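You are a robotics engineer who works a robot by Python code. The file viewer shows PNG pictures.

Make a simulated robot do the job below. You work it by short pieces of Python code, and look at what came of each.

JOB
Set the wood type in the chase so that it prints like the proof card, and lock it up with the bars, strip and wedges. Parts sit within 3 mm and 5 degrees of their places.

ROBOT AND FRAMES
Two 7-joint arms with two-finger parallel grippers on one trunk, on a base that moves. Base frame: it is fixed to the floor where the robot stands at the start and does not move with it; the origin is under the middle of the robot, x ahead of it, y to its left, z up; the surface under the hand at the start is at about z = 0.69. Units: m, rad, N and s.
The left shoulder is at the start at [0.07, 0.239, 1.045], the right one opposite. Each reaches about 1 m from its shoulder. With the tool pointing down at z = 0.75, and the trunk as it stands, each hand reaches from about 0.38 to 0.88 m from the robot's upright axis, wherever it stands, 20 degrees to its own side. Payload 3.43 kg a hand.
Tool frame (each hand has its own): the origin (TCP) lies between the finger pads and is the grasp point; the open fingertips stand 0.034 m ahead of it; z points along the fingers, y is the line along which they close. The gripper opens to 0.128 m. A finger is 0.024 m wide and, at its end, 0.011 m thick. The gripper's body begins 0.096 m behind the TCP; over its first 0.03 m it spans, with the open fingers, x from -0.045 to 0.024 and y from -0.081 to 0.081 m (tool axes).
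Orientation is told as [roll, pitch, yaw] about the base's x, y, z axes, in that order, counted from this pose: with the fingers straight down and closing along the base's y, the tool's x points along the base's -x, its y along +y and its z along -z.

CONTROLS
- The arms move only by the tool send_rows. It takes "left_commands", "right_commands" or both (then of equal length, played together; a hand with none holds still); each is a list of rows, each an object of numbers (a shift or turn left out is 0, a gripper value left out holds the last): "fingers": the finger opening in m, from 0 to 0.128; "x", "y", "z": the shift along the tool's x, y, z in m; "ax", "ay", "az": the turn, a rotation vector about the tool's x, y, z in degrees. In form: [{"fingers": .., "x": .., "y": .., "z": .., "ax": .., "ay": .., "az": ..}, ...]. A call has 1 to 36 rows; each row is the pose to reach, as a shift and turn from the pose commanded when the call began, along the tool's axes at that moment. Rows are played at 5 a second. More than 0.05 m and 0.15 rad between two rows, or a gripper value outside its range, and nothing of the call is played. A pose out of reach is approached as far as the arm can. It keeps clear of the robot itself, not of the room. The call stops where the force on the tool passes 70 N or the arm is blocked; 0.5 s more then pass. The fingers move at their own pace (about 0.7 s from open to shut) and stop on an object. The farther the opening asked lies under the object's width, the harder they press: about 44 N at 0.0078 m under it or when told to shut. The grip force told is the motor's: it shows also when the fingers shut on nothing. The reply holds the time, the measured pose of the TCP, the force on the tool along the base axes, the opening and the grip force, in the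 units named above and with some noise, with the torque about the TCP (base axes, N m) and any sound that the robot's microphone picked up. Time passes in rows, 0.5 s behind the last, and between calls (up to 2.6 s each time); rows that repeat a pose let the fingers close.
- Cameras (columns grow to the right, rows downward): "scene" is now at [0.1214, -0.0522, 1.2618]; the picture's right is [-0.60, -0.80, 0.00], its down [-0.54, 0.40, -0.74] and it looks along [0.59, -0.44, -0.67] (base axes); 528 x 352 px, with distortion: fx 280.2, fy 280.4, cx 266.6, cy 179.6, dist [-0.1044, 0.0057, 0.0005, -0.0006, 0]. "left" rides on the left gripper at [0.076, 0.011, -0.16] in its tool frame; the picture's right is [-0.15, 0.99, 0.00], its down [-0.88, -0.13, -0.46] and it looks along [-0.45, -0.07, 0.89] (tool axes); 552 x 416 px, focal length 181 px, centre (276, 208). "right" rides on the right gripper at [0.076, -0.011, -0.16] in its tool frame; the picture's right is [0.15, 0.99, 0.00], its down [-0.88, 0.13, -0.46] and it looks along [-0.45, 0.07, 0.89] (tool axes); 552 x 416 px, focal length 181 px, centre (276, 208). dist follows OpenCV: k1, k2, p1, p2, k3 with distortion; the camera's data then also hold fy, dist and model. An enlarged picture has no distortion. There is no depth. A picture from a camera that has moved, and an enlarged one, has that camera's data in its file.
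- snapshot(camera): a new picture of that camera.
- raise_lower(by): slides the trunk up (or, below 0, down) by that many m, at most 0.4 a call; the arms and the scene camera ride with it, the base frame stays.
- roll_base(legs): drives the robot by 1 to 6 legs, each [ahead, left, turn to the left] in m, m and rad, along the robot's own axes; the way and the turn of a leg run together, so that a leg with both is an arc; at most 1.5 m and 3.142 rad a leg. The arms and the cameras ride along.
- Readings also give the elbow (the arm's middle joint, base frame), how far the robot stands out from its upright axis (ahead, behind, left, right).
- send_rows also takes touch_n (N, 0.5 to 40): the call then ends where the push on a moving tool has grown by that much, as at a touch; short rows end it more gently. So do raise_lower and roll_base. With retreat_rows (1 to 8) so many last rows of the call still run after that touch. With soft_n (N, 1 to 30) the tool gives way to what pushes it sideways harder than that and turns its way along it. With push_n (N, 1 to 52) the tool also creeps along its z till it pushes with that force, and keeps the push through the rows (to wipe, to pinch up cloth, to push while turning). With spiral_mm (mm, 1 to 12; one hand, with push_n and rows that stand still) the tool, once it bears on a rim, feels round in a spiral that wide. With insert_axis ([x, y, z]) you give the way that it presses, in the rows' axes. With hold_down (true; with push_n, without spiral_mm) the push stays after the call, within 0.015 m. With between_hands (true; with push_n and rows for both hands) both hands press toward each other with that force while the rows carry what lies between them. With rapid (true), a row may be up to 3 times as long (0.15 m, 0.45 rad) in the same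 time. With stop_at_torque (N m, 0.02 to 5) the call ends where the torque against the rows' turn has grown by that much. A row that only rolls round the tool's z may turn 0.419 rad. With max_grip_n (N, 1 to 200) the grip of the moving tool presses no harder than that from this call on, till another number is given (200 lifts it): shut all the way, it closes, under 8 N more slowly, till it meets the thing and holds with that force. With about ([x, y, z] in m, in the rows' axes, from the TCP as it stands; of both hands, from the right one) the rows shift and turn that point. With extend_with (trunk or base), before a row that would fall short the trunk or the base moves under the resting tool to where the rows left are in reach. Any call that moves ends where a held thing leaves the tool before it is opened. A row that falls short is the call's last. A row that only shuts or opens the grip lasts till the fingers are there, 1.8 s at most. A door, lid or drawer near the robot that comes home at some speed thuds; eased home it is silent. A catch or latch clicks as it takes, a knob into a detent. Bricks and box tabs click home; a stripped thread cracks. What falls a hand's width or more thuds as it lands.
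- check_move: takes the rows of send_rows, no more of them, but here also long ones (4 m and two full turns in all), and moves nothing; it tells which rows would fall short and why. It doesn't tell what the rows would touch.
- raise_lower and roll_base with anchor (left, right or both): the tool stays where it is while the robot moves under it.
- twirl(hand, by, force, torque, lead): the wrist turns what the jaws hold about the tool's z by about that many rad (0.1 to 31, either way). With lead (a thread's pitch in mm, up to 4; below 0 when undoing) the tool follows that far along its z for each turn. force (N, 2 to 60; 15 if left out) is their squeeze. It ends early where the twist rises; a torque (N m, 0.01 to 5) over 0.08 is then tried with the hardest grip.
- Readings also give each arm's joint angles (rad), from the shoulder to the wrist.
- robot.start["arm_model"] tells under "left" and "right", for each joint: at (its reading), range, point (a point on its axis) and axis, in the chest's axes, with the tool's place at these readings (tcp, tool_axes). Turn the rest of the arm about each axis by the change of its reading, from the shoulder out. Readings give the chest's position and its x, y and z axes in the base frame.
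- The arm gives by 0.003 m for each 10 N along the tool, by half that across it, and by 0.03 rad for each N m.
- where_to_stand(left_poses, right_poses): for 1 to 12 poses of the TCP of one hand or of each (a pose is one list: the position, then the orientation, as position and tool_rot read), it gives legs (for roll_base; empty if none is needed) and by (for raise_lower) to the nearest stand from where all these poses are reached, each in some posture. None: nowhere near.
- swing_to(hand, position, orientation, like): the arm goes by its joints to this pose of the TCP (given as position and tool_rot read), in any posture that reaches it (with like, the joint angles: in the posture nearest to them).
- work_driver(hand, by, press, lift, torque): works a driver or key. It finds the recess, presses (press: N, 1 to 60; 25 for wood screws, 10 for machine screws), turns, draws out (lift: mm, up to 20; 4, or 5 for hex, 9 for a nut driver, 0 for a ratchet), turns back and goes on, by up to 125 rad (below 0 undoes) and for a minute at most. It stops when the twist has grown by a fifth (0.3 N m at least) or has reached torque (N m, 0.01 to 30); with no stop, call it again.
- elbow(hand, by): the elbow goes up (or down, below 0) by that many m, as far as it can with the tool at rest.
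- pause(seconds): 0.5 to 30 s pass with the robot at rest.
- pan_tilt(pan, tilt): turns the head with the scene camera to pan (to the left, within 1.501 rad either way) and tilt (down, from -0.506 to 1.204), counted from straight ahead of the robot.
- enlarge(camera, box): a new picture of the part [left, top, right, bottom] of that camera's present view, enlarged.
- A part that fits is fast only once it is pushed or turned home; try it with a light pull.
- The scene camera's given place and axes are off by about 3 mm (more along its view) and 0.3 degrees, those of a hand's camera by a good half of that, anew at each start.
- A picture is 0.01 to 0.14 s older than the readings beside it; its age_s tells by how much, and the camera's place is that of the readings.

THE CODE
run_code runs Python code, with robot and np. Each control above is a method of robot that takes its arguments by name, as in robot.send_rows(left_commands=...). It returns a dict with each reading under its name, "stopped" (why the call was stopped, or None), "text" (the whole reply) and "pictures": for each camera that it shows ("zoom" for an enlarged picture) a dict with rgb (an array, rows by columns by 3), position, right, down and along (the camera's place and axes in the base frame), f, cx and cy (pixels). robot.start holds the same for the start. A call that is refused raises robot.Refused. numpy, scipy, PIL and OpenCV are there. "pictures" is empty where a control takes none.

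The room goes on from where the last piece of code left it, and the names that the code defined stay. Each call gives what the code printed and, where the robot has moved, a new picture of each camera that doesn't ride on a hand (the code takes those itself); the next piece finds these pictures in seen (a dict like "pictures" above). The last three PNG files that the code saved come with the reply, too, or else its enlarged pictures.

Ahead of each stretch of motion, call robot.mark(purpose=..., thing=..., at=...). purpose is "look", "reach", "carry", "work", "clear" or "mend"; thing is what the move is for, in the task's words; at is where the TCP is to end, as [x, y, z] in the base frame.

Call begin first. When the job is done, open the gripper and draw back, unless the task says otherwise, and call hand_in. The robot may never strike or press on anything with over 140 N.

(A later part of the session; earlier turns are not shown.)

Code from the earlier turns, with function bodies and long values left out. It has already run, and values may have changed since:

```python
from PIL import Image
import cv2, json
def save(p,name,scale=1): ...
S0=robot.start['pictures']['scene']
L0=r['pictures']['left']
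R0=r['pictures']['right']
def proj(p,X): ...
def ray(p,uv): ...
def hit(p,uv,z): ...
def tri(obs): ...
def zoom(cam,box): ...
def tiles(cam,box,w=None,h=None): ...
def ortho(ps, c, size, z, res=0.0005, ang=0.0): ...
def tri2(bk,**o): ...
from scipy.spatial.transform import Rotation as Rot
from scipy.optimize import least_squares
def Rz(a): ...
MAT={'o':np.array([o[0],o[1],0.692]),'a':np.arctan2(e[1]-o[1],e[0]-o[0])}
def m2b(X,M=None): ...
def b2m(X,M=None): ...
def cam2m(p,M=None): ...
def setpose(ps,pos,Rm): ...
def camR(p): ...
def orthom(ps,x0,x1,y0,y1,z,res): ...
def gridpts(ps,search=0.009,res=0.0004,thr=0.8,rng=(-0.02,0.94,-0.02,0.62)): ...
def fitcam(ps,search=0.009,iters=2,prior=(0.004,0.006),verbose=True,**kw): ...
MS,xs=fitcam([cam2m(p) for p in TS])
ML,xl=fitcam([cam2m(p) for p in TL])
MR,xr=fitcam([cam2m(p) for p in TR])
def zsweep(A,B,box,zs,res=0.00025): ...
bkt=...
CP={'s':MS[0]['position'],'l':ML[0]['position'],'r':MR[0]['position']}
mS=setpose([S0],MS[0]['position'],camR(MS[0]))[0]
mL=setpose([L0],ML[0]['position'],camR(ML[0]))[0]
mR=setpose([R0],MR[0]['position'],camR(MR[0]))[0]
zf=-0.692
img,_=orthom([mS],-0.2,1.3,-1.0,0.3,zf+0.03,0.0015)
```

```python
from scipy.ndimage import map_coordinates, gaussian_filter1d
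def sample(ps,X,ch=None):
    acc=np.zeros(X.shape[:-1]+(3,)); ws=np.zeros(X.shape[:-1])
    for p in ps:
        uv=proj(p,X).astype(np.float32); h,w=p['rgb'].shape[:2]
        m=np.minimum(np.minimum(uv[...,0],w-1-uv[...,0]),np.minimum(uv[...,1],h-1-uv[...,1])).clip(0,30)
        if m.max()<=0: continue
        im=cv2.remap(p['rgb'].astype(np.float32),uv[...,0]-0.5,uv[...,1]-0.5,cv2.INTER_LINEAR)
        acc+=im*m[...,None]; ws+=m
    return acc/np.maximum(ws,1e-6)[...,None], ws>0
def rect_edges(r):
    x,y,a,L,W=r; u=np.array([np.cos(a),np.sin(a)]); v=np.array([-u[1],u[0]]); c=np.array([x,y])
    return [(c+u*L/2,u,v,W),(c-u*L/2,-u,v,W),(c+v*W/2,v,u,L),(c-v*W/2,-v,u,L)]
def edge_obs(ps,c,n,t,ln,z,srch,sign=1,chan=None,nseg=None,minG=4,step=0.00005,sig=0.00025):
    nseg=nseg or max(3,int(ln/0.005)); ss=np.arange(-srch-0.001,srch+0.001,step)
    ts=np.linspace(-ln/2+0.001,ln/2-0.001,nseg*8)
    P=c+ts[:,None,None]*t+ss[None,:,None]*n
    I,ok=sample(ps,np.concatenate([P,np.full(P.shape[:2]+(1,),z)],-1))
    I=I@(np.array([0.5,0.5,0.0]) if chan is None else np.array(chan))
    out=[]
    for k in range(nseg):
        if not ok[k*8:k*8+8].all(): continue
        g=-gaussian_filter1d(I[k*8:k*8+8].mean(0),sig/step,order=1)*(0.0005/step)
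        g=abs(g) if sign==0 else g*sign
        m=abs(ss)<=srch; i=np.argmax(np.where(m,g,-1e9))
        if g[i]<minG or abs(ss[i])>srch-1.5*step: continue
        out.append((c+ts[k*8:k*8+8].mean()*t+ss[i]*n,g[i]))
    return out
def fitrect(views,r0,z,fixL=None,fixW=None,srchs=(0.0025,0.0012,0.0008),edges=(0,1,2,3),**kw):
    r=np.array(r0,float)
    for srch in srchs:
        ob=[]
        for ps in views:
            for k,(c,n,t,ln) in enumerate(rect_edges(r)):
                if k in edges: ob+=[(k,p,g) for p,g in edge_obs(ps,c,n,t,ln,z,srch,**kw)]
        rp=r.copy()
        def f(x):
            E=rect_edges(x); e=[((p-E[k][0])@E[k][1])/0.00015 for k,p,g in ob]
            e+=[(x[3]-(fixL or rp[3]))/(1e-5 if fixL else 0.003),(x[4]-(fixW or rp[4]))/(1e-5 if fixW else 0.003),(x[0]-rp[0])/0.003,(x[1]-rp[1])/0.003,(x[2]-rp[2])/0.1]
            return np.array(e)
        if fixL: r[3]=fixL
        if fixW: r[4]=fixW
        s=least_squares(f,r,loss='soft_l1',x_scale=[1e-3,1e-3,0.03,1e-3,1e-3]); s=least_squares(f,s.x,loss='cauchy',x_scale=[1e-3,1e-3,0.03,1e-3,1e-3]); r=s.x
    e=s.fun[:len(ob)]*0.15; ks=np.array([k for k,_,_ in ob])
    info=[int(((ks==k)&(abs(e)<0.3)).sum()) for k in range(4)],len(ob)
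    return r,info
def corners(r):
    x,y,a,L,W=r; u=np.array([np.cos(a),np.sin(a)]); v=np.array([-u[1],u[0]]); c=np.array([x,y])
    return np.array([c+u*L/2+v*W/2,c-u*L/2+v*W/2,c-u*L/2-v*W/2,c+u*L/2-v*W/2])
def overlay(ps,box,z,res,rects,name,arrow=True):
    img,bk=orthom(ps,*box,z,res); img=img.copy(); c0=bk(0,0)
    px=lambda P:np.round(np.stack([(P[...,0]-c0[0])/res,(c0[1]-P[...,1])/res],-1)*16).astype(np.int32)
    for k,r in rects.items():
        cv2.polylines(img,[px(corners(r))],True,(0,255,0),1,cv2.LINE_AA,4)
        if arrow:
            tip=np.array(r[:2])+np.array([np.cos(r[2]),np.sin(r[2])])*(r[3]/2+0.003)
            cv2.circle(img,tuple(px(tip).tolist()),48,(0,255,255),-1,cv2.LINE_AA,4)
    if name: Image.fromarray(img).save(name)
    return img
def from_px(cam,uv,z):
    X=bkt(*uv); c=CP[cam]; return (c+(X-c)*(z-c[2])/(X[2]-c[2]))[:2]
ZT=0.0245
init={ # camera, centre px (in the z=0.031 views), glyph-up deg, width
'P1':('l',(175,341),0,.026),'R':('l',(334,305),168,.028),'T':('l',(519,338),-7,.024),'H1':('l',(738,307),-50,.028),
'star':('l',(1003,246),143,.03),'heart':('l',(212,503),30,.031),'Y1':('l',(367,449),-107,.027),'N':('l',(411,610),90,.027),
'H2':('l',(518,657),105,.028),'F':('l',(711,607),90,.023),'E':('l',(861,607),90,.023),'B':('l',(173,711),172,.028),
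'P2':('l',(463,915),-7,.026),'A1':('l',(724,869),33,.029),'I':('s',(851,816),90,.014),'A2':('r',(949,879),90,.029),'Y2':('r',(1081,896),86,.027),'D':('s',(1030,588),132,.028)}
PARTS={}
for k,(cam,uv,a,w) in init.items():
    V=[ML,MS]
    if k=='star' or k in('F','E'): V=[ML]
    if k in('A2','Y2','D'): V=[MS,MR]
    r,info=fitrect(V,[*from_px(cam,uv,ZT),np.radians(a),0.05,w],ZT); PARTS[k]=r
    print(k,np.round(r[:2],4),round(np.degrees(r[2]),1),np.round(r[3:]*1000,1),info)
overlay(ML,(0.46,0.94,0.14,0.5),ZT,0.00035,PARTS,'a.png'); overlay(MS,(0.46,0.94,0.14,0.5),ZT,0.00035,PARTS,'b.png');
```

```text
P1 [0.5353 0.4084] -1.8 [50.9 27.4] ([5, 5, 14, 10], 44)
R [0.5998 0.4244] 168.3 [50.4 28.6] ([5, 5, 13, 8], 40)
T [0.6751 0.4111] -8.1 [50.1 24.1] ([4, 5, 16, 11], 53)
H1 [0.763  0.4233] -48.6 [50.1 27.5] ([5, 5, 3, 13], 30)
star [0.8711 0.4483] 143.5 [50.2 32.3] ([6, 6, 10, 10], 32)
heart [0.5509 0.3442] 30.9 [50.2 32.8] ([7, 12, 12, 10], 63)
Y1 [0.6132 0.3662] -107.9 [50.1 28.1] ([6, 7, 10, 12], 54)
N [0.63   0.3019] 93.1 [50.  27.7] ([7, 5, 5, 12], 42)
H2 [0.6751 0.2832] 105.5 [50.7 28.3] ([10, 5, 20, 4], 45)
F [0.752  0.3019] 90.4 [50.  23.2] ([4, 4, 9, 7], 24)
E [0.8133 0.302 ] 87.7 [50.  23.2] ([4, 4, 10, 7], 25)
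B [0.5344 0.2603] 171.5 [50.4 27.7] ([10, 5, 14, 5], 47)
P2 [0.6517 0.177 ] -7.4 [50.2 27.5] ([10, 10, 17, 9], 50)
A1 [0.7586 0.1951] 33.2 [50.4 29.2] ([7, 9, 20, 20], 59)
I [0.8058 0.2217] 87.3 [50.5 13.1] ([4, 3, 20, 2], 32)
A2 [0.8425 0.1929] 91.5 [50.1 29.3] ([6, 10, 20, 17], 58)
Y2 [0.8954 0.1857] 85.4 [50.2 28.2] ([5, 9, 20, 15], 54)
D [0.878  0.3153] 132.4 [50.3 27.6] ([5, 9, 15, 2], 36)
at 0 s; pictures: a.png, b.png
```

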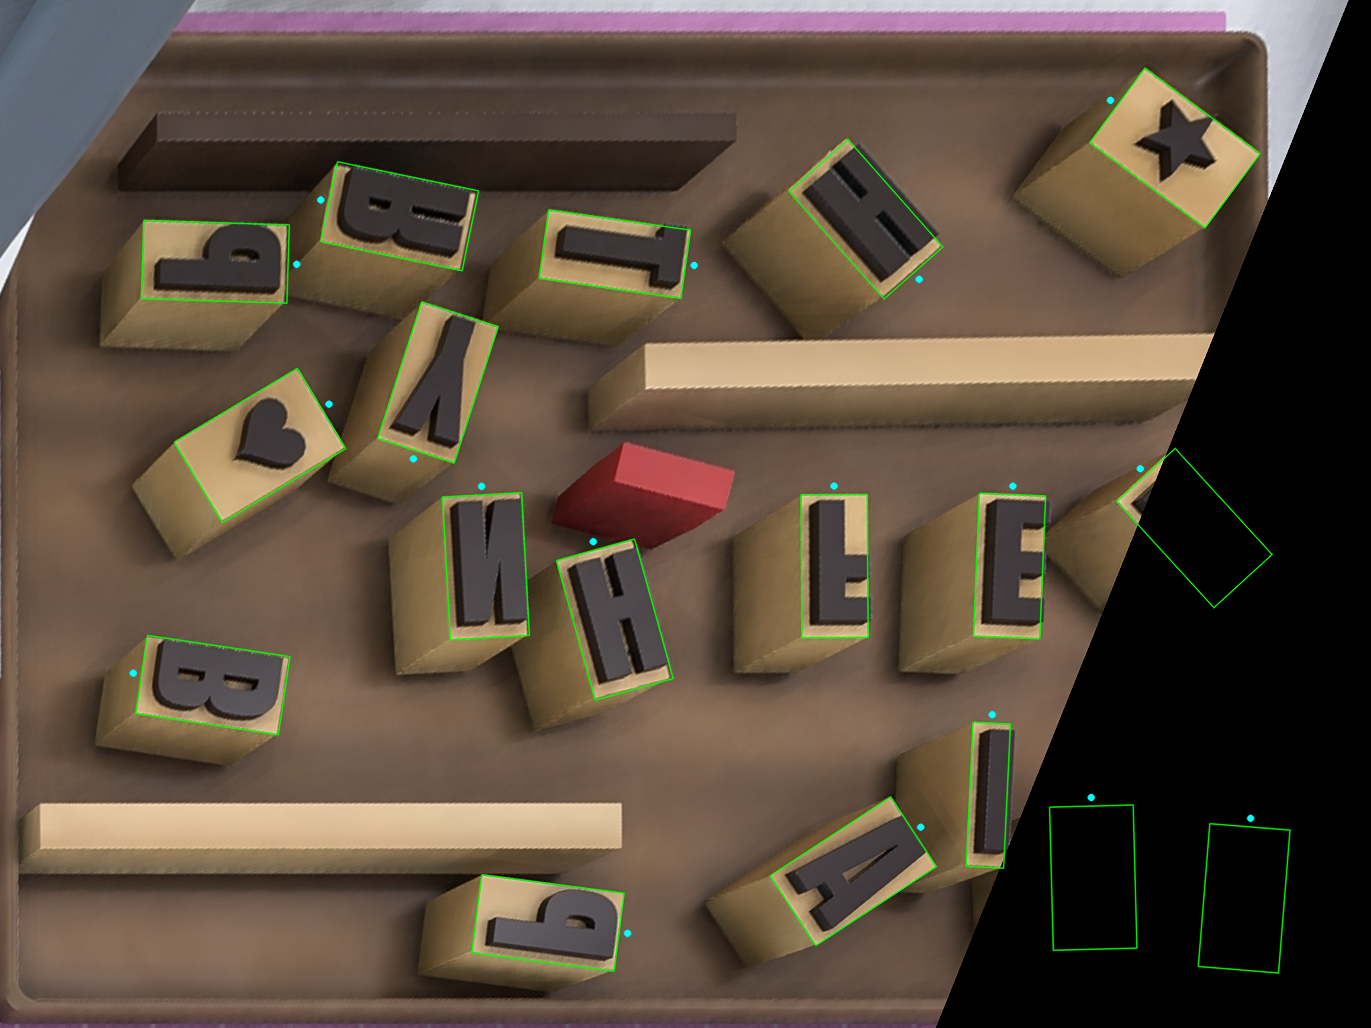

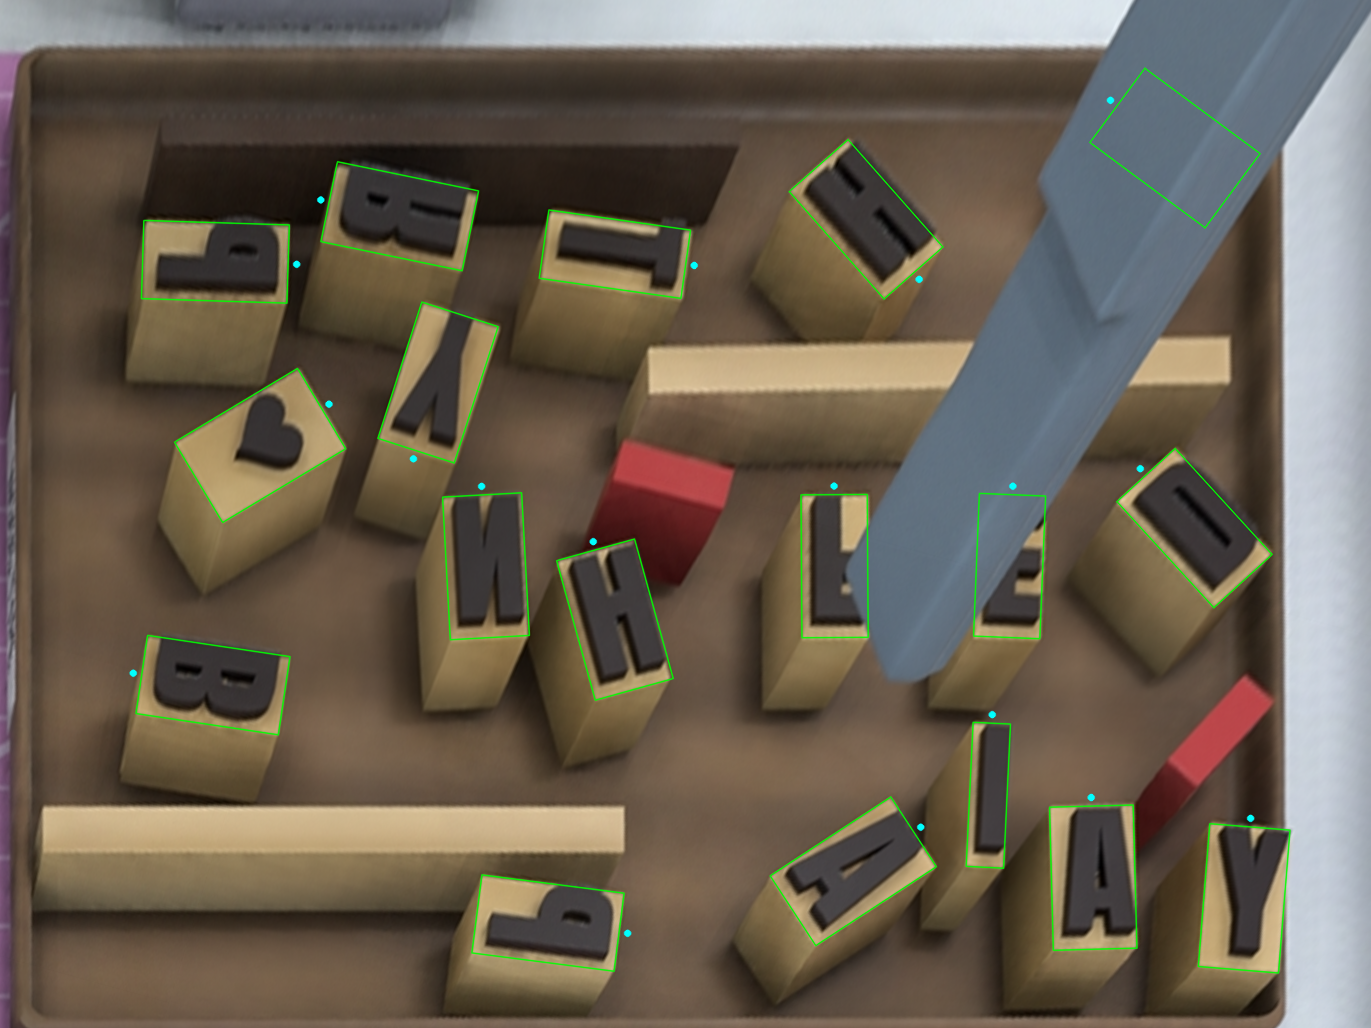

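```python
PARTS['star'][2]-=np.pi
ZB=0.022
for k,r0,z,V in (('bar1',[0.5777,0.2117,0,0.204,0.016],ZB,[MS,ML,MR]),('bar2',[0.7915,0.3755,0.012,0.204,0.016],ZB,[MS,ML]),('w1',[0.6953,0.3327,np.radians(-15),0.039,0.014],0.0255,[MS,ML]),('w2',[0.8845,0.2425,np.radians(48),0.039,0.012],0.0255,[MS,MR])):
    r,info=fitrect(V,r0,z,chan=([1,0,0] if k[0]=='w' else None)); PARTS[k]=r
    print(k,np.round(r[:2],4),round(np.degrees(r[2]),1),np.round(r[3:]*1000,1),info)
PARTS['strip']=np.array([0.6192,0.4583,-0.003,0.204,0.009])
AM=robot.start['arm_model']
def fk(hand,q):
    m=AM[hand]; R=np.eye(3); t=np.zeros(3); pts=[]
    for i in range(7):
        p=np.array(m['point'][i]); ax=np.array(m['axis'][i]); ax=ax/np.linalg.norm(ax)
        pts.append(R@p+t)
        Ri=Rot.from_rotvec(ax*(q[i]-m['at'][i])).as_matrix()
        t=t+R@(p-Ri@p); R=R@Ri
    return R@np.array(m['tcp'])+t, R@np.array(m['tool_axes']).T, np.array(pts)
RD=np.diag([-1.,1,-1])
def toolR(rpy): return Rot.from_euler('xyz',rpy).as_matrix()@RD
def ik(hand,pos,R,q0,wreg=0.02,qref=None):
    lo,hi=np.array(AM[hand]['range']).T; lo=lo.copy(); hi=hi.copy(); lo[6]=-9; hi[6]=9
    qref=q0 if qref is None else qref
    def f(q):
        p,Rq,_=fk(hand,q); return np.r_[(p-pos)*10,Rot.from_matrix(Rq@R.T).as_rotvec()*2,(q-qref)[:6]*wreg]
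    s=least_squares(f,np.clip(q0,lo+1e-3,hi-1e-3),bounds=(lo,hi)); return s.x,np.linalg.norm(s.fun[:3])/10
q0=np.array(robot.start['right_joint angles'])
def evalstand(bx,by,hd,dz=0):
    Rb=Rz(np.radians(hd)); out=[]
    for n,(x,y) in dict(c_far=(0.29,0.21),c_near=(0.29,0.04),c_foot=(0.41,0.07),star=PARTS['star'][:2],P1=PARTS['P1'][:2],P2=PARTS['P2'][:2],Y2=PARTS['Y2'][:2],strip=PARTS['strip'][:2]).items():
        pos=(np.array([x,y,0.05])-[bx,by,1.0435-0.692+dz])@Rb
        R=Rb.T@Rz(np.pi/2)@RD   # camera toward -Y
        q,e=ik('right',pos,R,q0); out.append((n,np.round(q,2),round(e*1000,1),np.round(fk('right',q)[2][3]@Rb.T+[bx,by,1.0435-0.692+dz],2)))
    return out
for st in ((0.45,-0.37,111),(0.48,-0.37,100),(0.50,-0.38,111)):
    print(st)
    for o in evalstand(*st): print('  ',*o)
```

```text
bar1 [0.5777 0.2123] 0.0 [204.5  16. ] ([6, 8, 81, 111], 258)
bar2 [0.7908 0.3758] 1.0 [204.5  16. ] ([3, 6, 67, 65], 141)
w1 [0.6949 0.3327] -14.8 [40.2 14.2] ([6, 5, 14, 16], 44)
w2 [0.8858 0.2424] 47.6 [40.  14.1] ([3, 3, 14, 14], 37)
(0.45, -0.37, 111)
   c_far [-1.15  2.57  0.87  1.99 -1.45  0.71 -1.5 ] 79.4 [0.72 0.18 0.49]
   c_near [-1.15  2.57  0.93  2.32 -1.63  0.7  -1.11] 91.6 [0.72 0.18 0.49]
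   c_foot [-1.15  2.57  0.85  2.34 -1.65  0.87 -1.11] 25.5 [0.72 0.18 0.49]
   star [ 0.99  0.98 -0.58  0.96 -2.12  1.77 -3.01] 0.1 [0.89 0.11 0.24]
   P1 [-1.15  2.57  0.54  1.4  -0.98  0.88 -2.34] 8.9 [0.73 0.18 0.48]
   P2 [-0.85  2.14  0.38  2.22 -1.59  0.92 -1.77] 0.0 [0.91 0.09 0.49]
   Y2 [ 0.04  1.92 -0.62  1.97 -1.42  0.92 -2.54] 0.0 [ 1.02 -0.06  0.49]
   strip [-1.15  2.57  0.35  1.21 -0.72  0.88 -2.68] 8.6 [0.73 0.18 0.47]
(0.48, -0.37, 100)
   c_far [-1.15  2.57  0.94  2.07 -1.52  0.55 -1.55] 167.9 [0.85 0.12 0.49]
   c_near [-1.15  2.57  0.98  2.33 -1.64  0.56 -1.25] 166.2 [0.85 0.12 0.49]
   c_foot [-1.15  2.57  0.92  2.31 -1.62  0.71 -1.32] 85.9 [0.85 0.12 0.49]
   star [-1.15  2.57  0.2   1.09 -0.53  0.83 -3.09] 22.7 [0.87 0.12 0.47]
   P1 [-1.15  2.57  0.74  1.6  -1.22  0.7  -2.18] 77.4 [0.85 0.12 0.48]
   P2 [-1.03  2.5   0.57  2.09 -1.45  0.82 -1.8 ] 0.0 [0.89 0.09 0.51]
   Y2 [-0.74  2.01  0.26  1.94 -1.42  0.98 -2.43] 0.0 [ 1.05 -0.05  0.47]
   strip [-1.15  2.57  0.64  1.43 -1.08  0.72 -2.41] 67.3 [0.86 0.12 0.48]
(0.5, -0.38, 111)
   c_far [-1.15  2.57  0.89  1.98 -1.46  0.64 -1.5 ] 110.1 [0.77 0.17 0.49]
   c_near [-1.15  2.57  0.95  2.27 -1.61  0.64 -1.15] 119.9 [0.77 0.17 0.49]
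   c_foot [-1.15  2.57  0.88  2.28 -1.61  0.81 -1.17] 47.7 [0.77 0.17 0.49]
   star [-1.15  2.42  0.08  0.99 -0.43  0.96 -3.17] 0.5 [0.85 0.16 0.46]
   P1 [-1.15  2.57  0.61  1.45 -1.05  0.83 -2.24] 27.8 [0.78 0.17 0.48]
   P2 [-0.93  2.28  0.46  2.19 -1.54  0.87 -1.69] 0.0 [0.9  0.11 0.5 ]
   Y2 [-0.04  1.82 -0.4   2.02 -1.52  1.07 -2.38] 0.0 [ 1.08 -0.05  0.45]
   strip [-1.15  2.57  0.45  1.26 -0.84  0.84 -2.54] 22.5 [0.78 0.17 0.48]
at 0 s; pictures: none, as the robot has not moved
```

```python
def rpy_of(R): return Rot.from_matrix(R@RD.T).as_euler('xyz')
def Rm_(psi): # tool orientation in mat frame; psi = direction (rad) in which the camera side (tool +x) points
    return Rz(psi-np.pi)@RD
poses=[]
for (x,y),psi in (((0.29,0.21),-90),((0.29,0.04),-90),((0.41,0.07),-90),(PARTS['star'][:2],-126),(PARTS['P1'][:2],-90),(PARTS['P2'][:2],-90),(PARTS['Y2'][:2],-180),(PARTS['strip'][:2],0)):
    poses.append([*m2b([x,y,0.05]),*rpy_of(Rz(MAT['a'])@Rm_(np.radians(psi)))])
print(robot.where_to_stand(right_poses=[list(map(float,p)) for p in poses])['text'])
pr=np.array(robot.start['right_position']); Rr=toolR(robot.start['right_tool_rot'])
def virt(st,x,y,z,psi):
    Rb=Rz(np.radians(st[2])); return (np.array([x,y,z])-[st[0],st[1],-0.692])@Rb, Rb.T@Rm_(np.radians(psi))
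def row(p0,R0,p,R,f=None):
    d=R0.T@(p-p0); a=np.degrees(Rot.from_matrix(R0.T@R).as_rotvec())
    r=dict(x=float(d[0]),y=float(d[1]),z=float(d[2]),ax=float(a[0]),ay=float(a[1]),az=float(a[2]))
    if f is not None: r['fingers']=float(f)
    return r
for st in ((0.45,-0.37,111),):
    seq=[(0.87,0.448,0.05,-126),(0.29,0.21,0.05,-90),(0.29,0.04,0.05,-90),(0.65,0.177,0.05,-90),(0.895,0.186,0.05,-180),(0.62,0.46,0.05,-90)]
    r=robot.check_move(right_commands=[row(pr,Rr,*virt(st,*s)) for s in seq]); print(r['text']); print(r.keys())
```

```text
legs: [[0.225, -0.225, 0.0]]
by: 0.0
right hand would fall short: row 2, 3, 4, 6 (row 2: joint 1, 2 at its end (1 is at the shoulder); short by 0.18 m and 0.175 rad; another posture of the arm reaches the last pose; with extend_with the robot looks for a place from which the rows are in reach)
dict_keys(['stopped', 'text', 'right hand would fall short', 'pictures'])
at 0 s; pictures: scene
```

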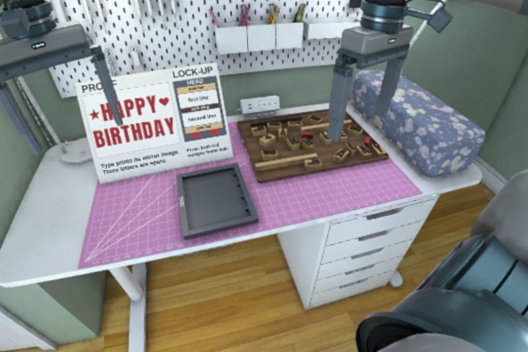

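```python
rng_=np.random.default_rng(0); lo,hi=np.array(AM['right']['range']).T
st=(0.47,-0.37,111); Rb=Rz(np.radians(st[2])); ch=np.array([st[0],st[1],1.0435-0.692])
pos=(np.array([0.55,0.25,0.06])-ch)@Rb; R=Rb.T@Rm_(np.radians(-90))
sol=[]
for i in range(60):
    q,e=ik('right',pos,R,rng_.uniform(lo,hi),wreg=1e-4)
    if e<1e-3:
        q[6]=(q[6]+np.pi)%(2*np.pi)-np.pi
        sol.append(np.r_[q,fk('right',q)[2][3]@Rb.T+ch])
sol=np.array(sol); print(np.round(sol[np.argsort(sol[:,-1])],2))
```

```text
[[ 0.87  0.76 -0.73  1.95  1.2  -2.01  1.26  0.84  0.13  0.16]
 [ 0.87  0.76 -0.73  1.95  1.2  -2.01  1.26  0.84  0.13  0.16]
 [ 0.87  0.76 -0.73  1.95  1.2  -2.01  1.26  0.84  0.13  0.16]
 [ 0.87  0.76 -0.73  1.95  1.2  -2.01  1.26  0.84  0.13  0.16]
 [ 0.87  0.76 -0.73  1.95  1.2  -2.01  1.26  0.84  0.13  0.16]
 [ 0.87  0.76 -0.73  1.95 -1.94  2.01 -1.88  0.84  0.13  0.16]
 [ 0.87  0.76 -0.73  1.95 -1.94  2.01 -1.88  0.84  0.13  0.16]
 [ 0.87  0.76 -0.73  1.95 -1.94  2.01 -1.88  0.84  0.13  0.16]
 [ 0.91  0.79 -0.79  1.95  1.23 -1.97  1.27  0.84  0.13  0.18]
 [ 0.94  0.81 -0.84  1.95 -1.89  1.93 -1.86  0.85  0.13  0.19]
 [ 1.16  0.9  -1.18  1.95 -1.77  1.72 -1.8   0.87  0.14  0.25]
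 [ 1.16  0.9  -1.18  1.95  1.37 -1.72  1.34  0.87  0.14  0.25]
 [ 1.26  0.92 -1.31  1.95  1.41 -1.65  1.36  0.87  0.15  0.28]
 [ 1.46  0.94 -1.58  1.95  1.48 -1.5   1.38  0.87  0.15  0.32]
 [ 1.46  0.94 -1.59  1.95 -1.66  1.5  -1.76  0.87  0.15  0.32]
 [ 1.48  0.94 -1.61  1.95  1.48 -1.48  1.38  0.87  0.15  0.33]
 [ 1.59  0.93 -1.76  1.95 -1.62  1.4  -1.76  0.87  0.16  0.35]
 [ 1.8   0.88 -2.06  1.95 -1.54  1.23 -1.76  0.86  0.16  0.41]
 [ 1.85  0.87 -2.13  1.95  1.62 -1.19  1.38  0.85  0.16  0.42]
 [ 1.87  0.86 -2.16  1.95  1.63 -1.17  1.38  0.85  0.16  0.43]
 [ 1.88  0.85 -2.17  1.95  1.64 -1.16  1.38  0.85  0.16  0.43]
 [ 1.89  0.85 -2.2   1.95  1.65 -1.15  1.38  0.85  0.16  0.43]
 [ 1.98  0.8  -2.33  1.95 -1.44  1.05 -1.77  0.83  0.16  0.46]
 [-1.15  2.35  0.79  1.95  1.7  -1.04  1.37  0.83  0.16  0.46]
 [-1.14  2.36  0.78  1.95 -1.43  1.03 -1.78  0.83  0.16  0.47]
 [-1.14  2.36  0.78  1.95 -1.43  1.03 -1.78  0.83  0.16  0.47]
 [ 2.    0.78 -2.37  1.95  1.71 -1.02  1.37  0.83  0.16  0.47]
 [-1.05  2.44  0.62  1.95 -1.35  0.9  -1.8   0.8   0.16  0.5 ]
 [ 2.11  0.68 -2.57  1.95 -1.33  0.86 -1.81  0.8   0.16  0.51]
 [ 2.11  0.68 -2.57  1.95 -1.33  0.86 -1.81  0.8   0.16  0.51]
 [ 2.09 -0.4   2.53  1.95 -1.88 -0.77 -0.8   0.4   0.06  0.53]
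 [ 2.09 -0.4   2.52  1.95  1.26  0.77  2.34  0.4   0.06  0.53]
 [ 2.09 -0.4   2.53  1.95 -1.88 -0.77 -0.8   0.4   0.06  0.53]
 [ 2.09 -0.4   2.53  1.95 -1.88 -0.77 -0.8   0.4   0.06  0.53]
 [ 2.09 -0.4   2.53  1.95  1.26  0.77  2.34  0.4   0.06  0.53]
 [ 2.11 -0.38  2.55  1.95 -1.91 -0.74 -0.79  0.4   0.06  0.54]
 [-0.96  2.56  0.43  1.95 -1.22  0.73 -1.87  0.76  0.15  0.54]
 [ 2.11 -0.37  2.56  1.95  1.22  0.73  2.36  0.41  0.06  0.54]
 [ 2.11 -0.37  2.57  1.95 -1.92 -0.73 -0.78  0.41  0.06  0.54]
 [ 2.11 -0.37  2.57  1.95  1.22  0.73  2.36  0.41  0.06  0.54]
 [ 2.11 -0.37  2.57  1.95  1.22  0.73  2.36  0.41  0.06  0.54]
 [ 2.11 -0.37  2.57  1.95  1.22  0.73  2.36  0.41  0.06  0.54]
 [ 2.11 -0.37  2.57  1.95  1.22  0.73  2.36  0.41  0.06  0.54]
 [-0.96  2.56  0.43  1.95 -1.22  0.73 -1.87  0.76  0.15  0.54]
 [-0.96  2.56  0.43  1.95 -1.22  0.73 -1.87  0.76  0.15  0.54]
 [-0.96  2.56  0.43  1.95  1.92 -0.73  1.27  0.76  0.15  0.54]]
at 0 s; pictures: none, as the robot has not moved
```

```python
def smooth(s): return s*s*(3-2*s)
pl=np.array(robot.start['left_position']); Rl=toolR(robot.start['left_tool_rot'])
tgt=np.array([0.52,0.28,1.04])
N=10
rowsL=[row(pl,Rl,pl+(tgt-pl)*smooth((i+1)/N),Rl) for i in range(N)]
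print(np.round(np.linalg.norm(np.diff([[0,0,0]]+[[r['x'],r['y'],r['z']] for r in rowsL],axis=0),axis=1),3))
print(robot.check_move(left_commands=rowsL)['text'])
```

```text
[0.009 0.025 0.036 0.044 0.048 0.048 0.044 0.036 0.025 0.009]
every row is in reach
at 0 s; pictures: scene
```

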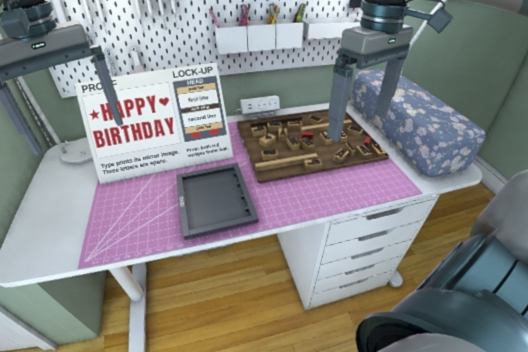

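```python
for uv in ((800,352),(950,385),(1100,415)): print(np.round(hit(mL,np.array(uv)/2,zf),3))
for uv in ((0,320),(55,349),(100,336)): print('s',np.round(hit(mS,uv,zf),3))
print('desk left',hit(mL,(400,170),0), 'lamp base',hit(mS,(75,155),0))
ql=np.array(robot.start['left_joint angles'])
q,e=ik('left',tgt-np.array(robot.start['chest position']),Rl,ql); el=fk('left',q)[2][3]+np.array(robot.start['chest position'])
print(q,e,'elbow in mat',b2m(el),'tcp in mat',b2m(tgt))
save(zoom('left',[360,120,552,265]),'a.png',2)
```

```text
[-0.77   0.125 -0.692]
[-1.353  0.119 -0.692]
[-1.981  0.101 -0.692]
s [-0.793  0.276 -0.692]
s [-0.47   0.093 -0.692]
s [-0.269  0.115 -0.692]
desk left [-0.23784039  0.01291565  0.        ] lamp base [-0.12402843  0.47080728  0.        ]
[ 1.80575917  0.84464131 -1.23587025  1.88079477 -1.23773477  2.00195545 -2.00505747] 1.4288891860082174e-05 elbow in mat [-0.31048126 -0.42430599  0.4341039 ] tcp in mat [-0.12308365 -0.18655772  0.348     ]
at 0 s; pictures: a.png
```

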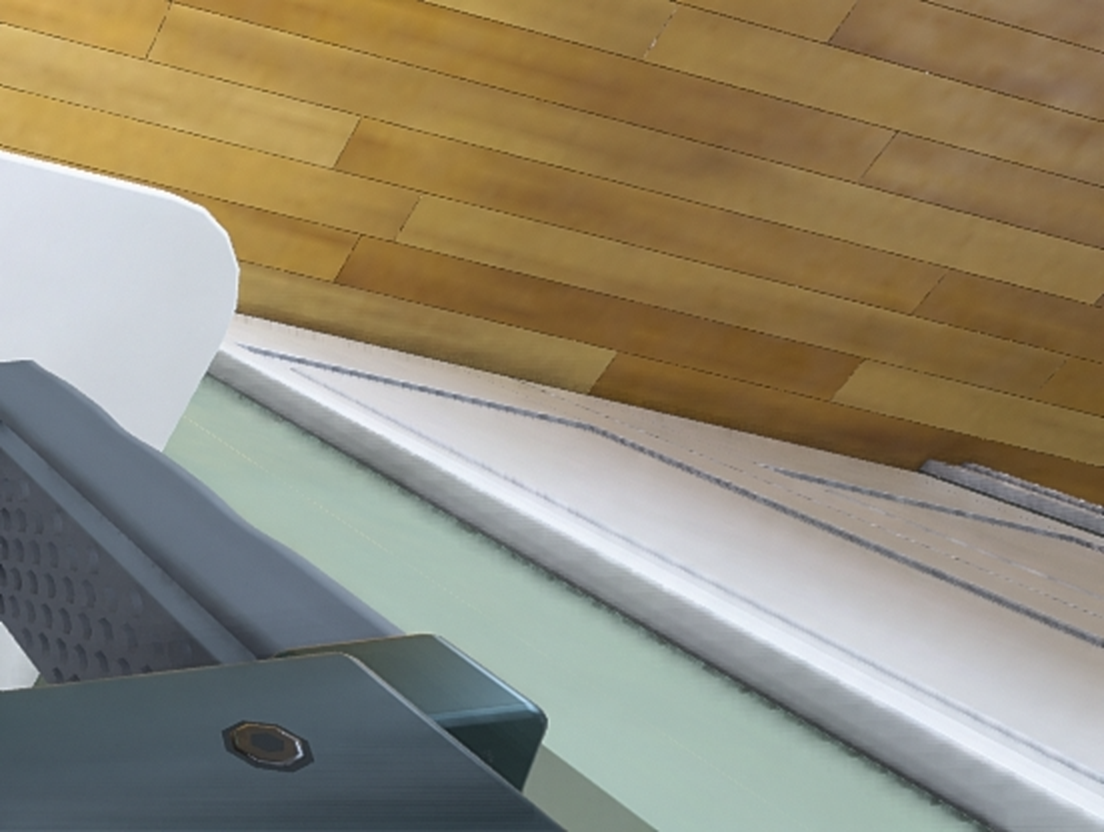

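```python
robot.mark(purpose='clear',thing='room over the chase',at=tgt.tolist())
r=robot.send_rows(left_commands=rowsL); print(r['stopped'],r['left_position'],r['left_elbow'])
robot.mark(purpose='reach',thing='wood type in the tray',at=[0.518,-0.678,1.016])
r=robot.roll_base(legs=[[0.132,-0.217,0.0]]); print(r['text'])
```

```text
None [0.5162, 0.2828, 1.0413] [0.3365, 0.5512, 1.173]
t: 5.8
left_position: [0.6499, 0.0704, 1.0404]
left_tool_rot: [0.002, 0.002, 0.005]
left_wrist_force: [-1.0, -0.2, -0.1]
left_torque: [-0.06, -0.03, 0.02]
left_grip_width: 0.1278
left_finger_force: 0.0
left_joint angles: [2.019, 0.887, -1.517, 1.897, -1.162, 1.852, -2.066]
left_elbow: [0.4661, 0.3366, 1.173]
right_position: [0.5238, -0.6747, 1.0161]
right_tool_rot: [0.004, 0.001, 0.006]
right_wrist_force: [-0.1, 0.1, 0.2]
right_torque: [0.03, 0.0, 0.02]
right_grip_width: 0.128
right_finger_force: 0.1
right_joint angles: [0.066, 1.99, 0.248, 2.122, -1.049, 1.6, -2.545]
right_elbow: [0.2276, -0.8405, 1.2256]
trunk travel left (down, up): [-0.524, 0.416]
robot x, y, heading: [0.1319, -0.2149, 0.005]
stands out: [0.57, 0.299, 0.624, 0.715]
chest position: [0.1371, -0.2164, 1.0437]
chest axes: [[1.0, 0.0052, -0.0026], [-0.0052, 1.0, 0.0003], [0.0026, -0.0003, 1.0]]
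head pan, tilt: [-0.639, 0.733]
at 6 s; pictures: scene
```

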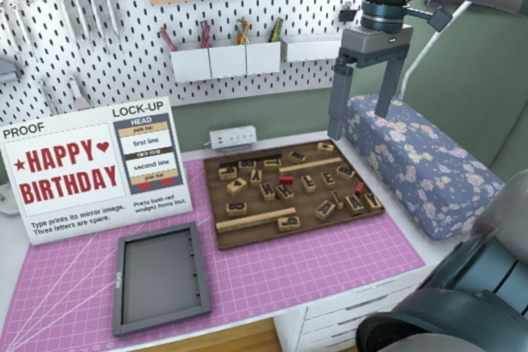

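```python
RS=r
S1=seen['scene']
TS1=tiles('scene',[0,125,430,352])
L1=robot.snapshot(camera='left')['pictures']['left']; R1=robot.snapshot(camera='right')['pictures']['right']
save(L1,'a.png',2); save(R1,'b.png',2)
save(zoom('scene',[0,90,200,250]),'c.png',2)
MS1,xs1=fitcam([cam2m(p) for p in TS1])
mS1=setpose([S1],MS1[0]['position'],camR(MS1[0]))[0]
print(MS1[0]['position'])
print('bin1 bottom-left',tri([(mS,(219,54)),(mS1,(175,83))]),'bin3 top right',tri([(mS,(302,22)),(mS1,(280,41))]),'bin3 bottom right',tri([(mS,(301,46)),(mS1,(278,72))]))
print('card top right',tri([(mS,(216,63)),(mS1,(169,96))]))
```

```text
n 160 rms mm [0.187 0.122] dpos mm [1.15 1.73 1.68] drot deg [-0.195  0.097  0.046]
[ 0.4814882  -0.23628587  0.57028485]
bin1 bottom-left (array([0.43186729, 0.52024168, 0.26738552]), [array([0., 0.]), array([-0. , -0.1])]) bin3 top right (array([0.73588785, 0.55873705, 0.34130781]), [array([0.2, 0.2]), array([-0.2, -0.3])]) bin3 bottom right (array([0.70840729, 0.48453772, 0.2808726 ]), [array([0.3, 0.3]), array([-0.3, -0.3])])
card top right (array([0.4138551 , 0.46658208, 0.25693506]), [array([0. , 0.1]), array([-0.1, -0.1])])
at 6 s; pictures: a.png, b.png, c.png
```

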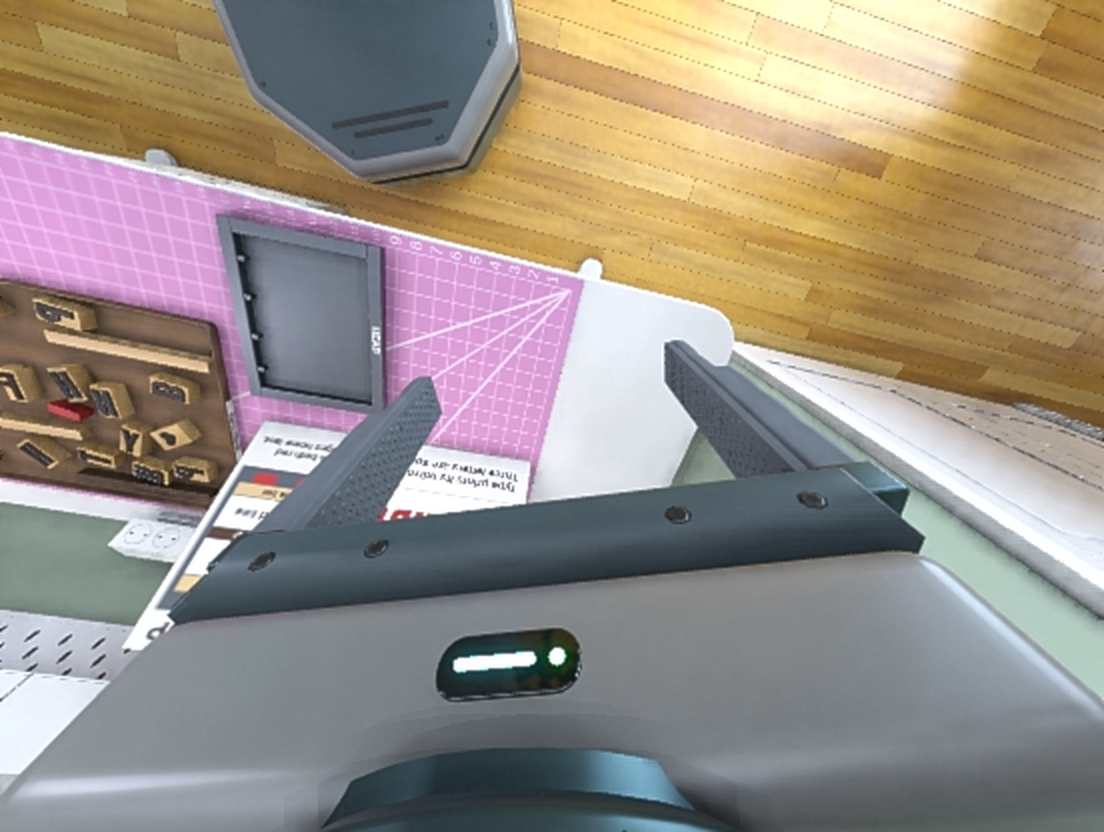

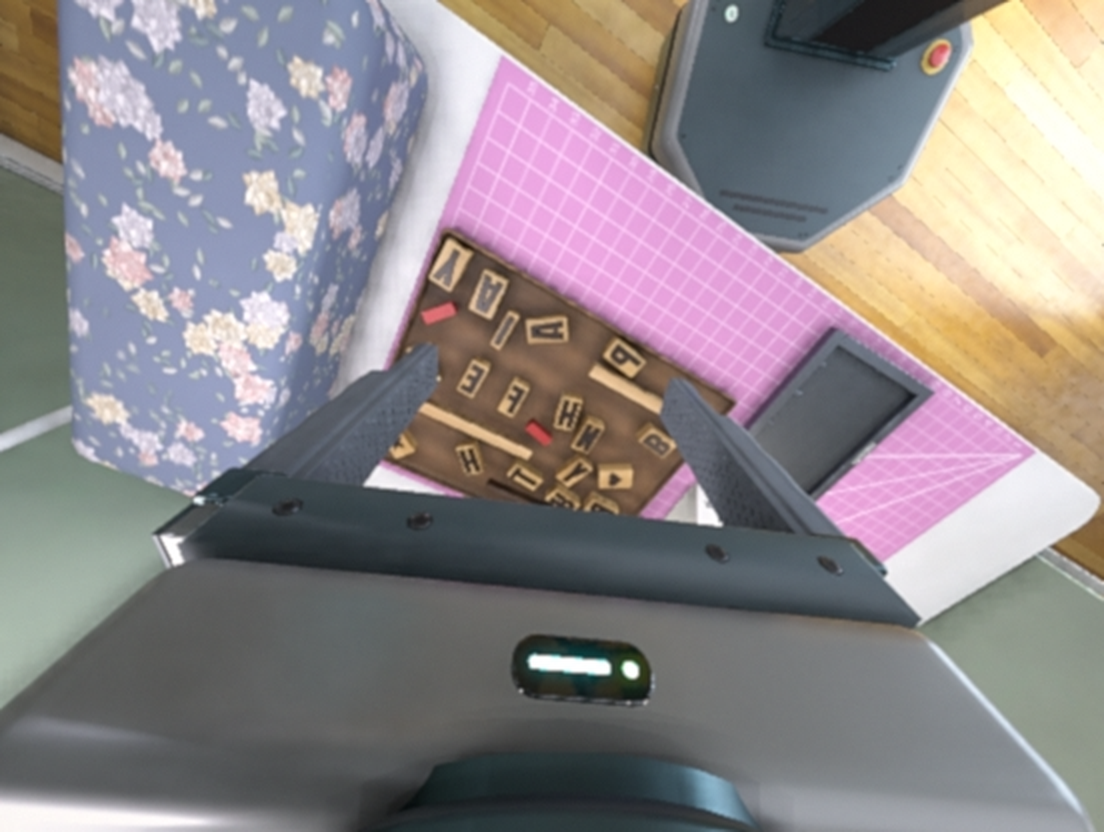

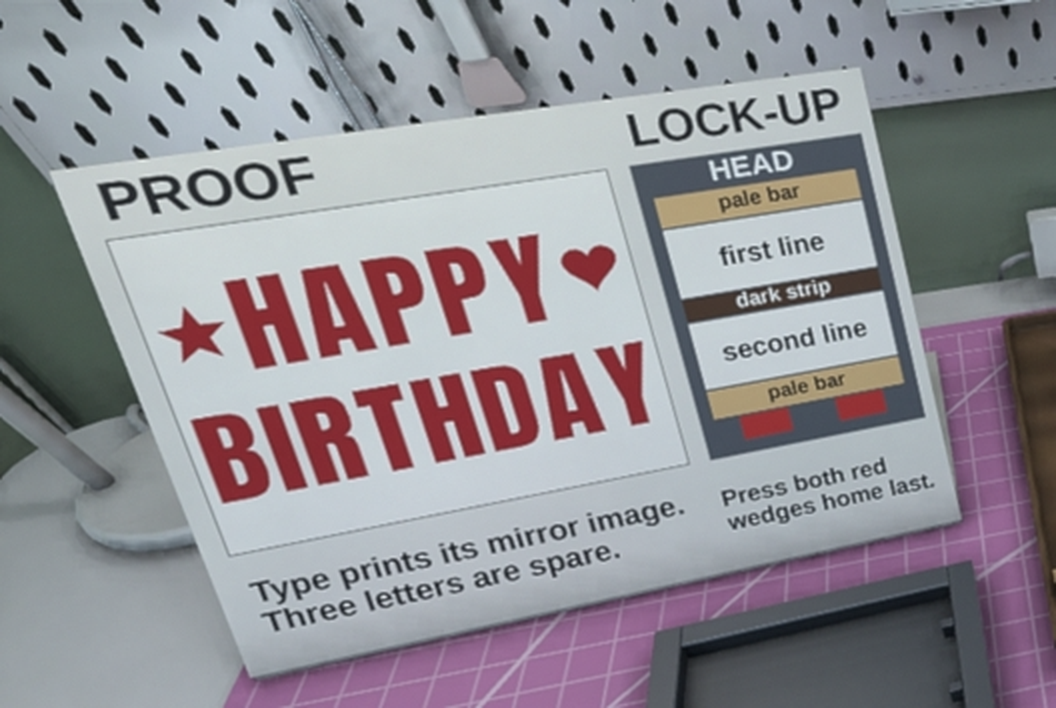

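```python
TL1=tiles('left',[0,55,300,345]); TR1=tiles('right',[170,20,530,290])
ML1,xl1=fitcam([cam2m(p) for p in TL1]); MR1,xr1=fitcam([cam2m(p) for p in TR1])
mL1=setpose([L1],ML1[0]['position'],camR(ML1[0]))[0]; mR1=setpose([R1],MR1[0]['position'],camR(MR1[0]))[0]
TB=setpose(tiles('scene',[140,0,370,160]),MS1[0]['position'],camR(MS1[0]))
def vortho(ps,x0,x1,z0,z1,y,res):
    xs=np.arange(x0,x1,res); zs=np.arange(z1,z0,-res); X=np.stack(np.broadcast_arrays(xs[None,:],y,zs[:,None]),-1)
    return sample(ps,X)[0].clip(0,255).astype(np.uint8)
a=vortho(TB,0.35,1.05,0.15,0.45,0.52,0.0006); b=vortho([mS],0.35,1.05,0.15,0.45,0.52,0.0006); c=vortho(ML1,0.35,1.05,0.15,0.45,0.52,0.0006)
Image.fromarray(np.vstack([a,b,c])).save('a.png')
TF=setpose(tiles('scene',[330,90,520,250]),MS1[0]['position'],camR(MS1[0]))
TFR=setpose(tiles('right',[20,0,220,260]),MR1[0]['position'],camR(MR1[0]))
a,_=orthom(TF,0.88,1.28,-0.05,0.65,0.15,0.0008); b,_=orthom(TFR,0.88,1.28,-0.05,0.65,0.15,0.0008)
Image.fromarray(np.hstack([a,b])).save('b.png')
```

```text
n 104 rms mm [0.176 0.117] dpos mm [-2.78  3.49 -1.65] drot deg [-0.197 -0.083  0.008]
n 142 rms mm [0.209 0.117] dpos mm [ 6.51  2.21 -1.29] drot deg [-0.008  0.042 -0.144]
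at 6 s; pictures: a.png, b.png
```

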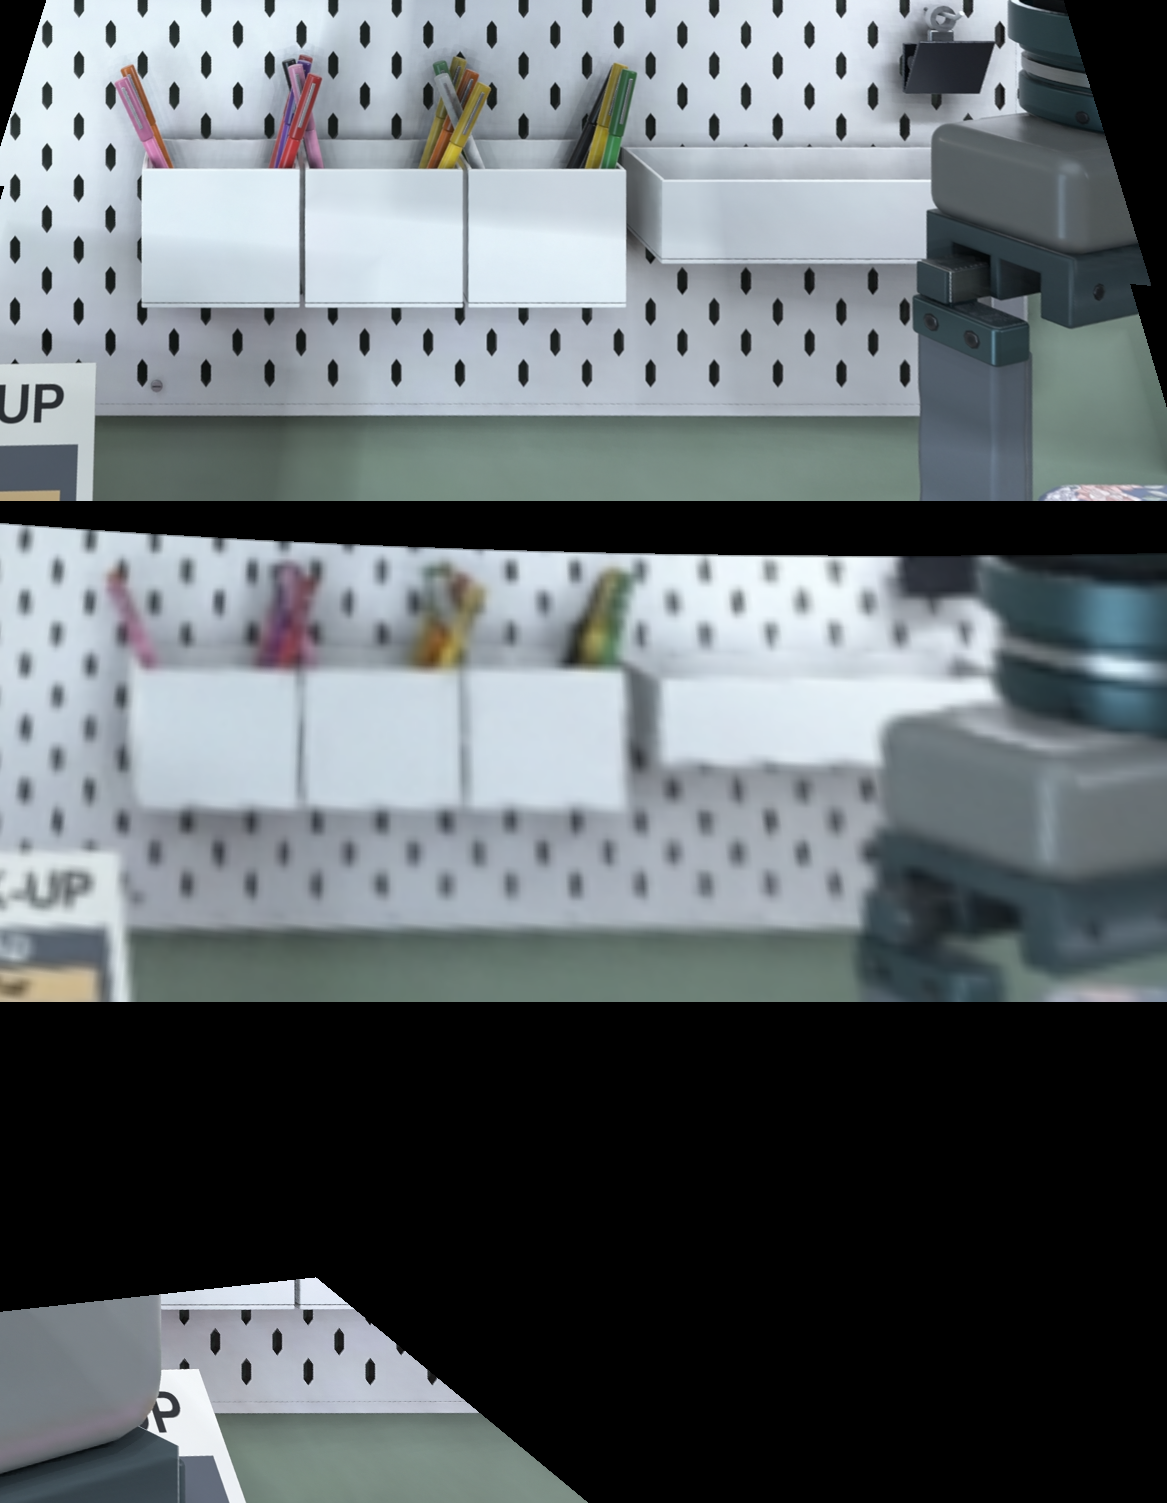

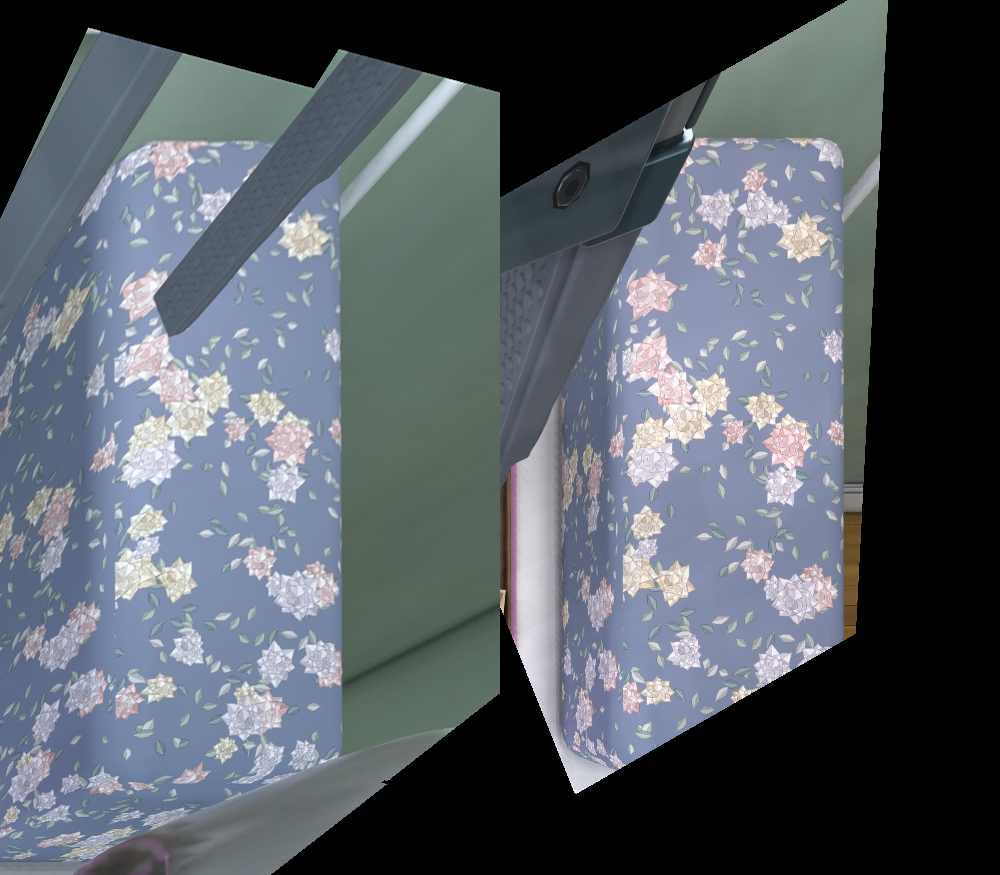

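```python
z=zoom('scene',[320,0,470,150]); 
pr=np.array(RS['right_position']); Rr=toolR(RS['right_tool_rot'])
img=cv2.resize(z['rgb'],None,fx=2,fy=2,interpolation=cv2.INTER_CUBIC)
for zz,rad in ((-0.16,0.04),(-0.18,0.04),(-0.20,0.04)):
    t=np.linspace(0,2*np.pi,50); P=pr+np.c_[rad*np.cos(t),rad*np.sin(t),np.full(50,zz)]@Rr.T
    cv2.polylines(img,[np.round(proj(z,P)*2).astype(np.int32)],True,(255,0,0),1)
for zz in(-0.096,-0.126):
    P=pr+np.array([[-.045,-.081,zz],[.024,-.081,zz],[.024,.081,zz],[-.045,.081,zz]])@Rr.T
    cv2.polylines(img,[np.round(proj(z,P)*2).astype(np.int32)],True,(0,255,0),1)
Image.fromarray(img).save('a.png')
a,_=orthom(MR1,0.66,0.93,0.15,0.36,0.0255,0.00022); Image.fromarray(a).save('b.png')
overlay(MS1,(0.46,0.94,0.14,0.5),ZT,0.00035,PARTS,'c.png');
```

```text
at 6 s; pictures: a.png, b.png, c.png
```

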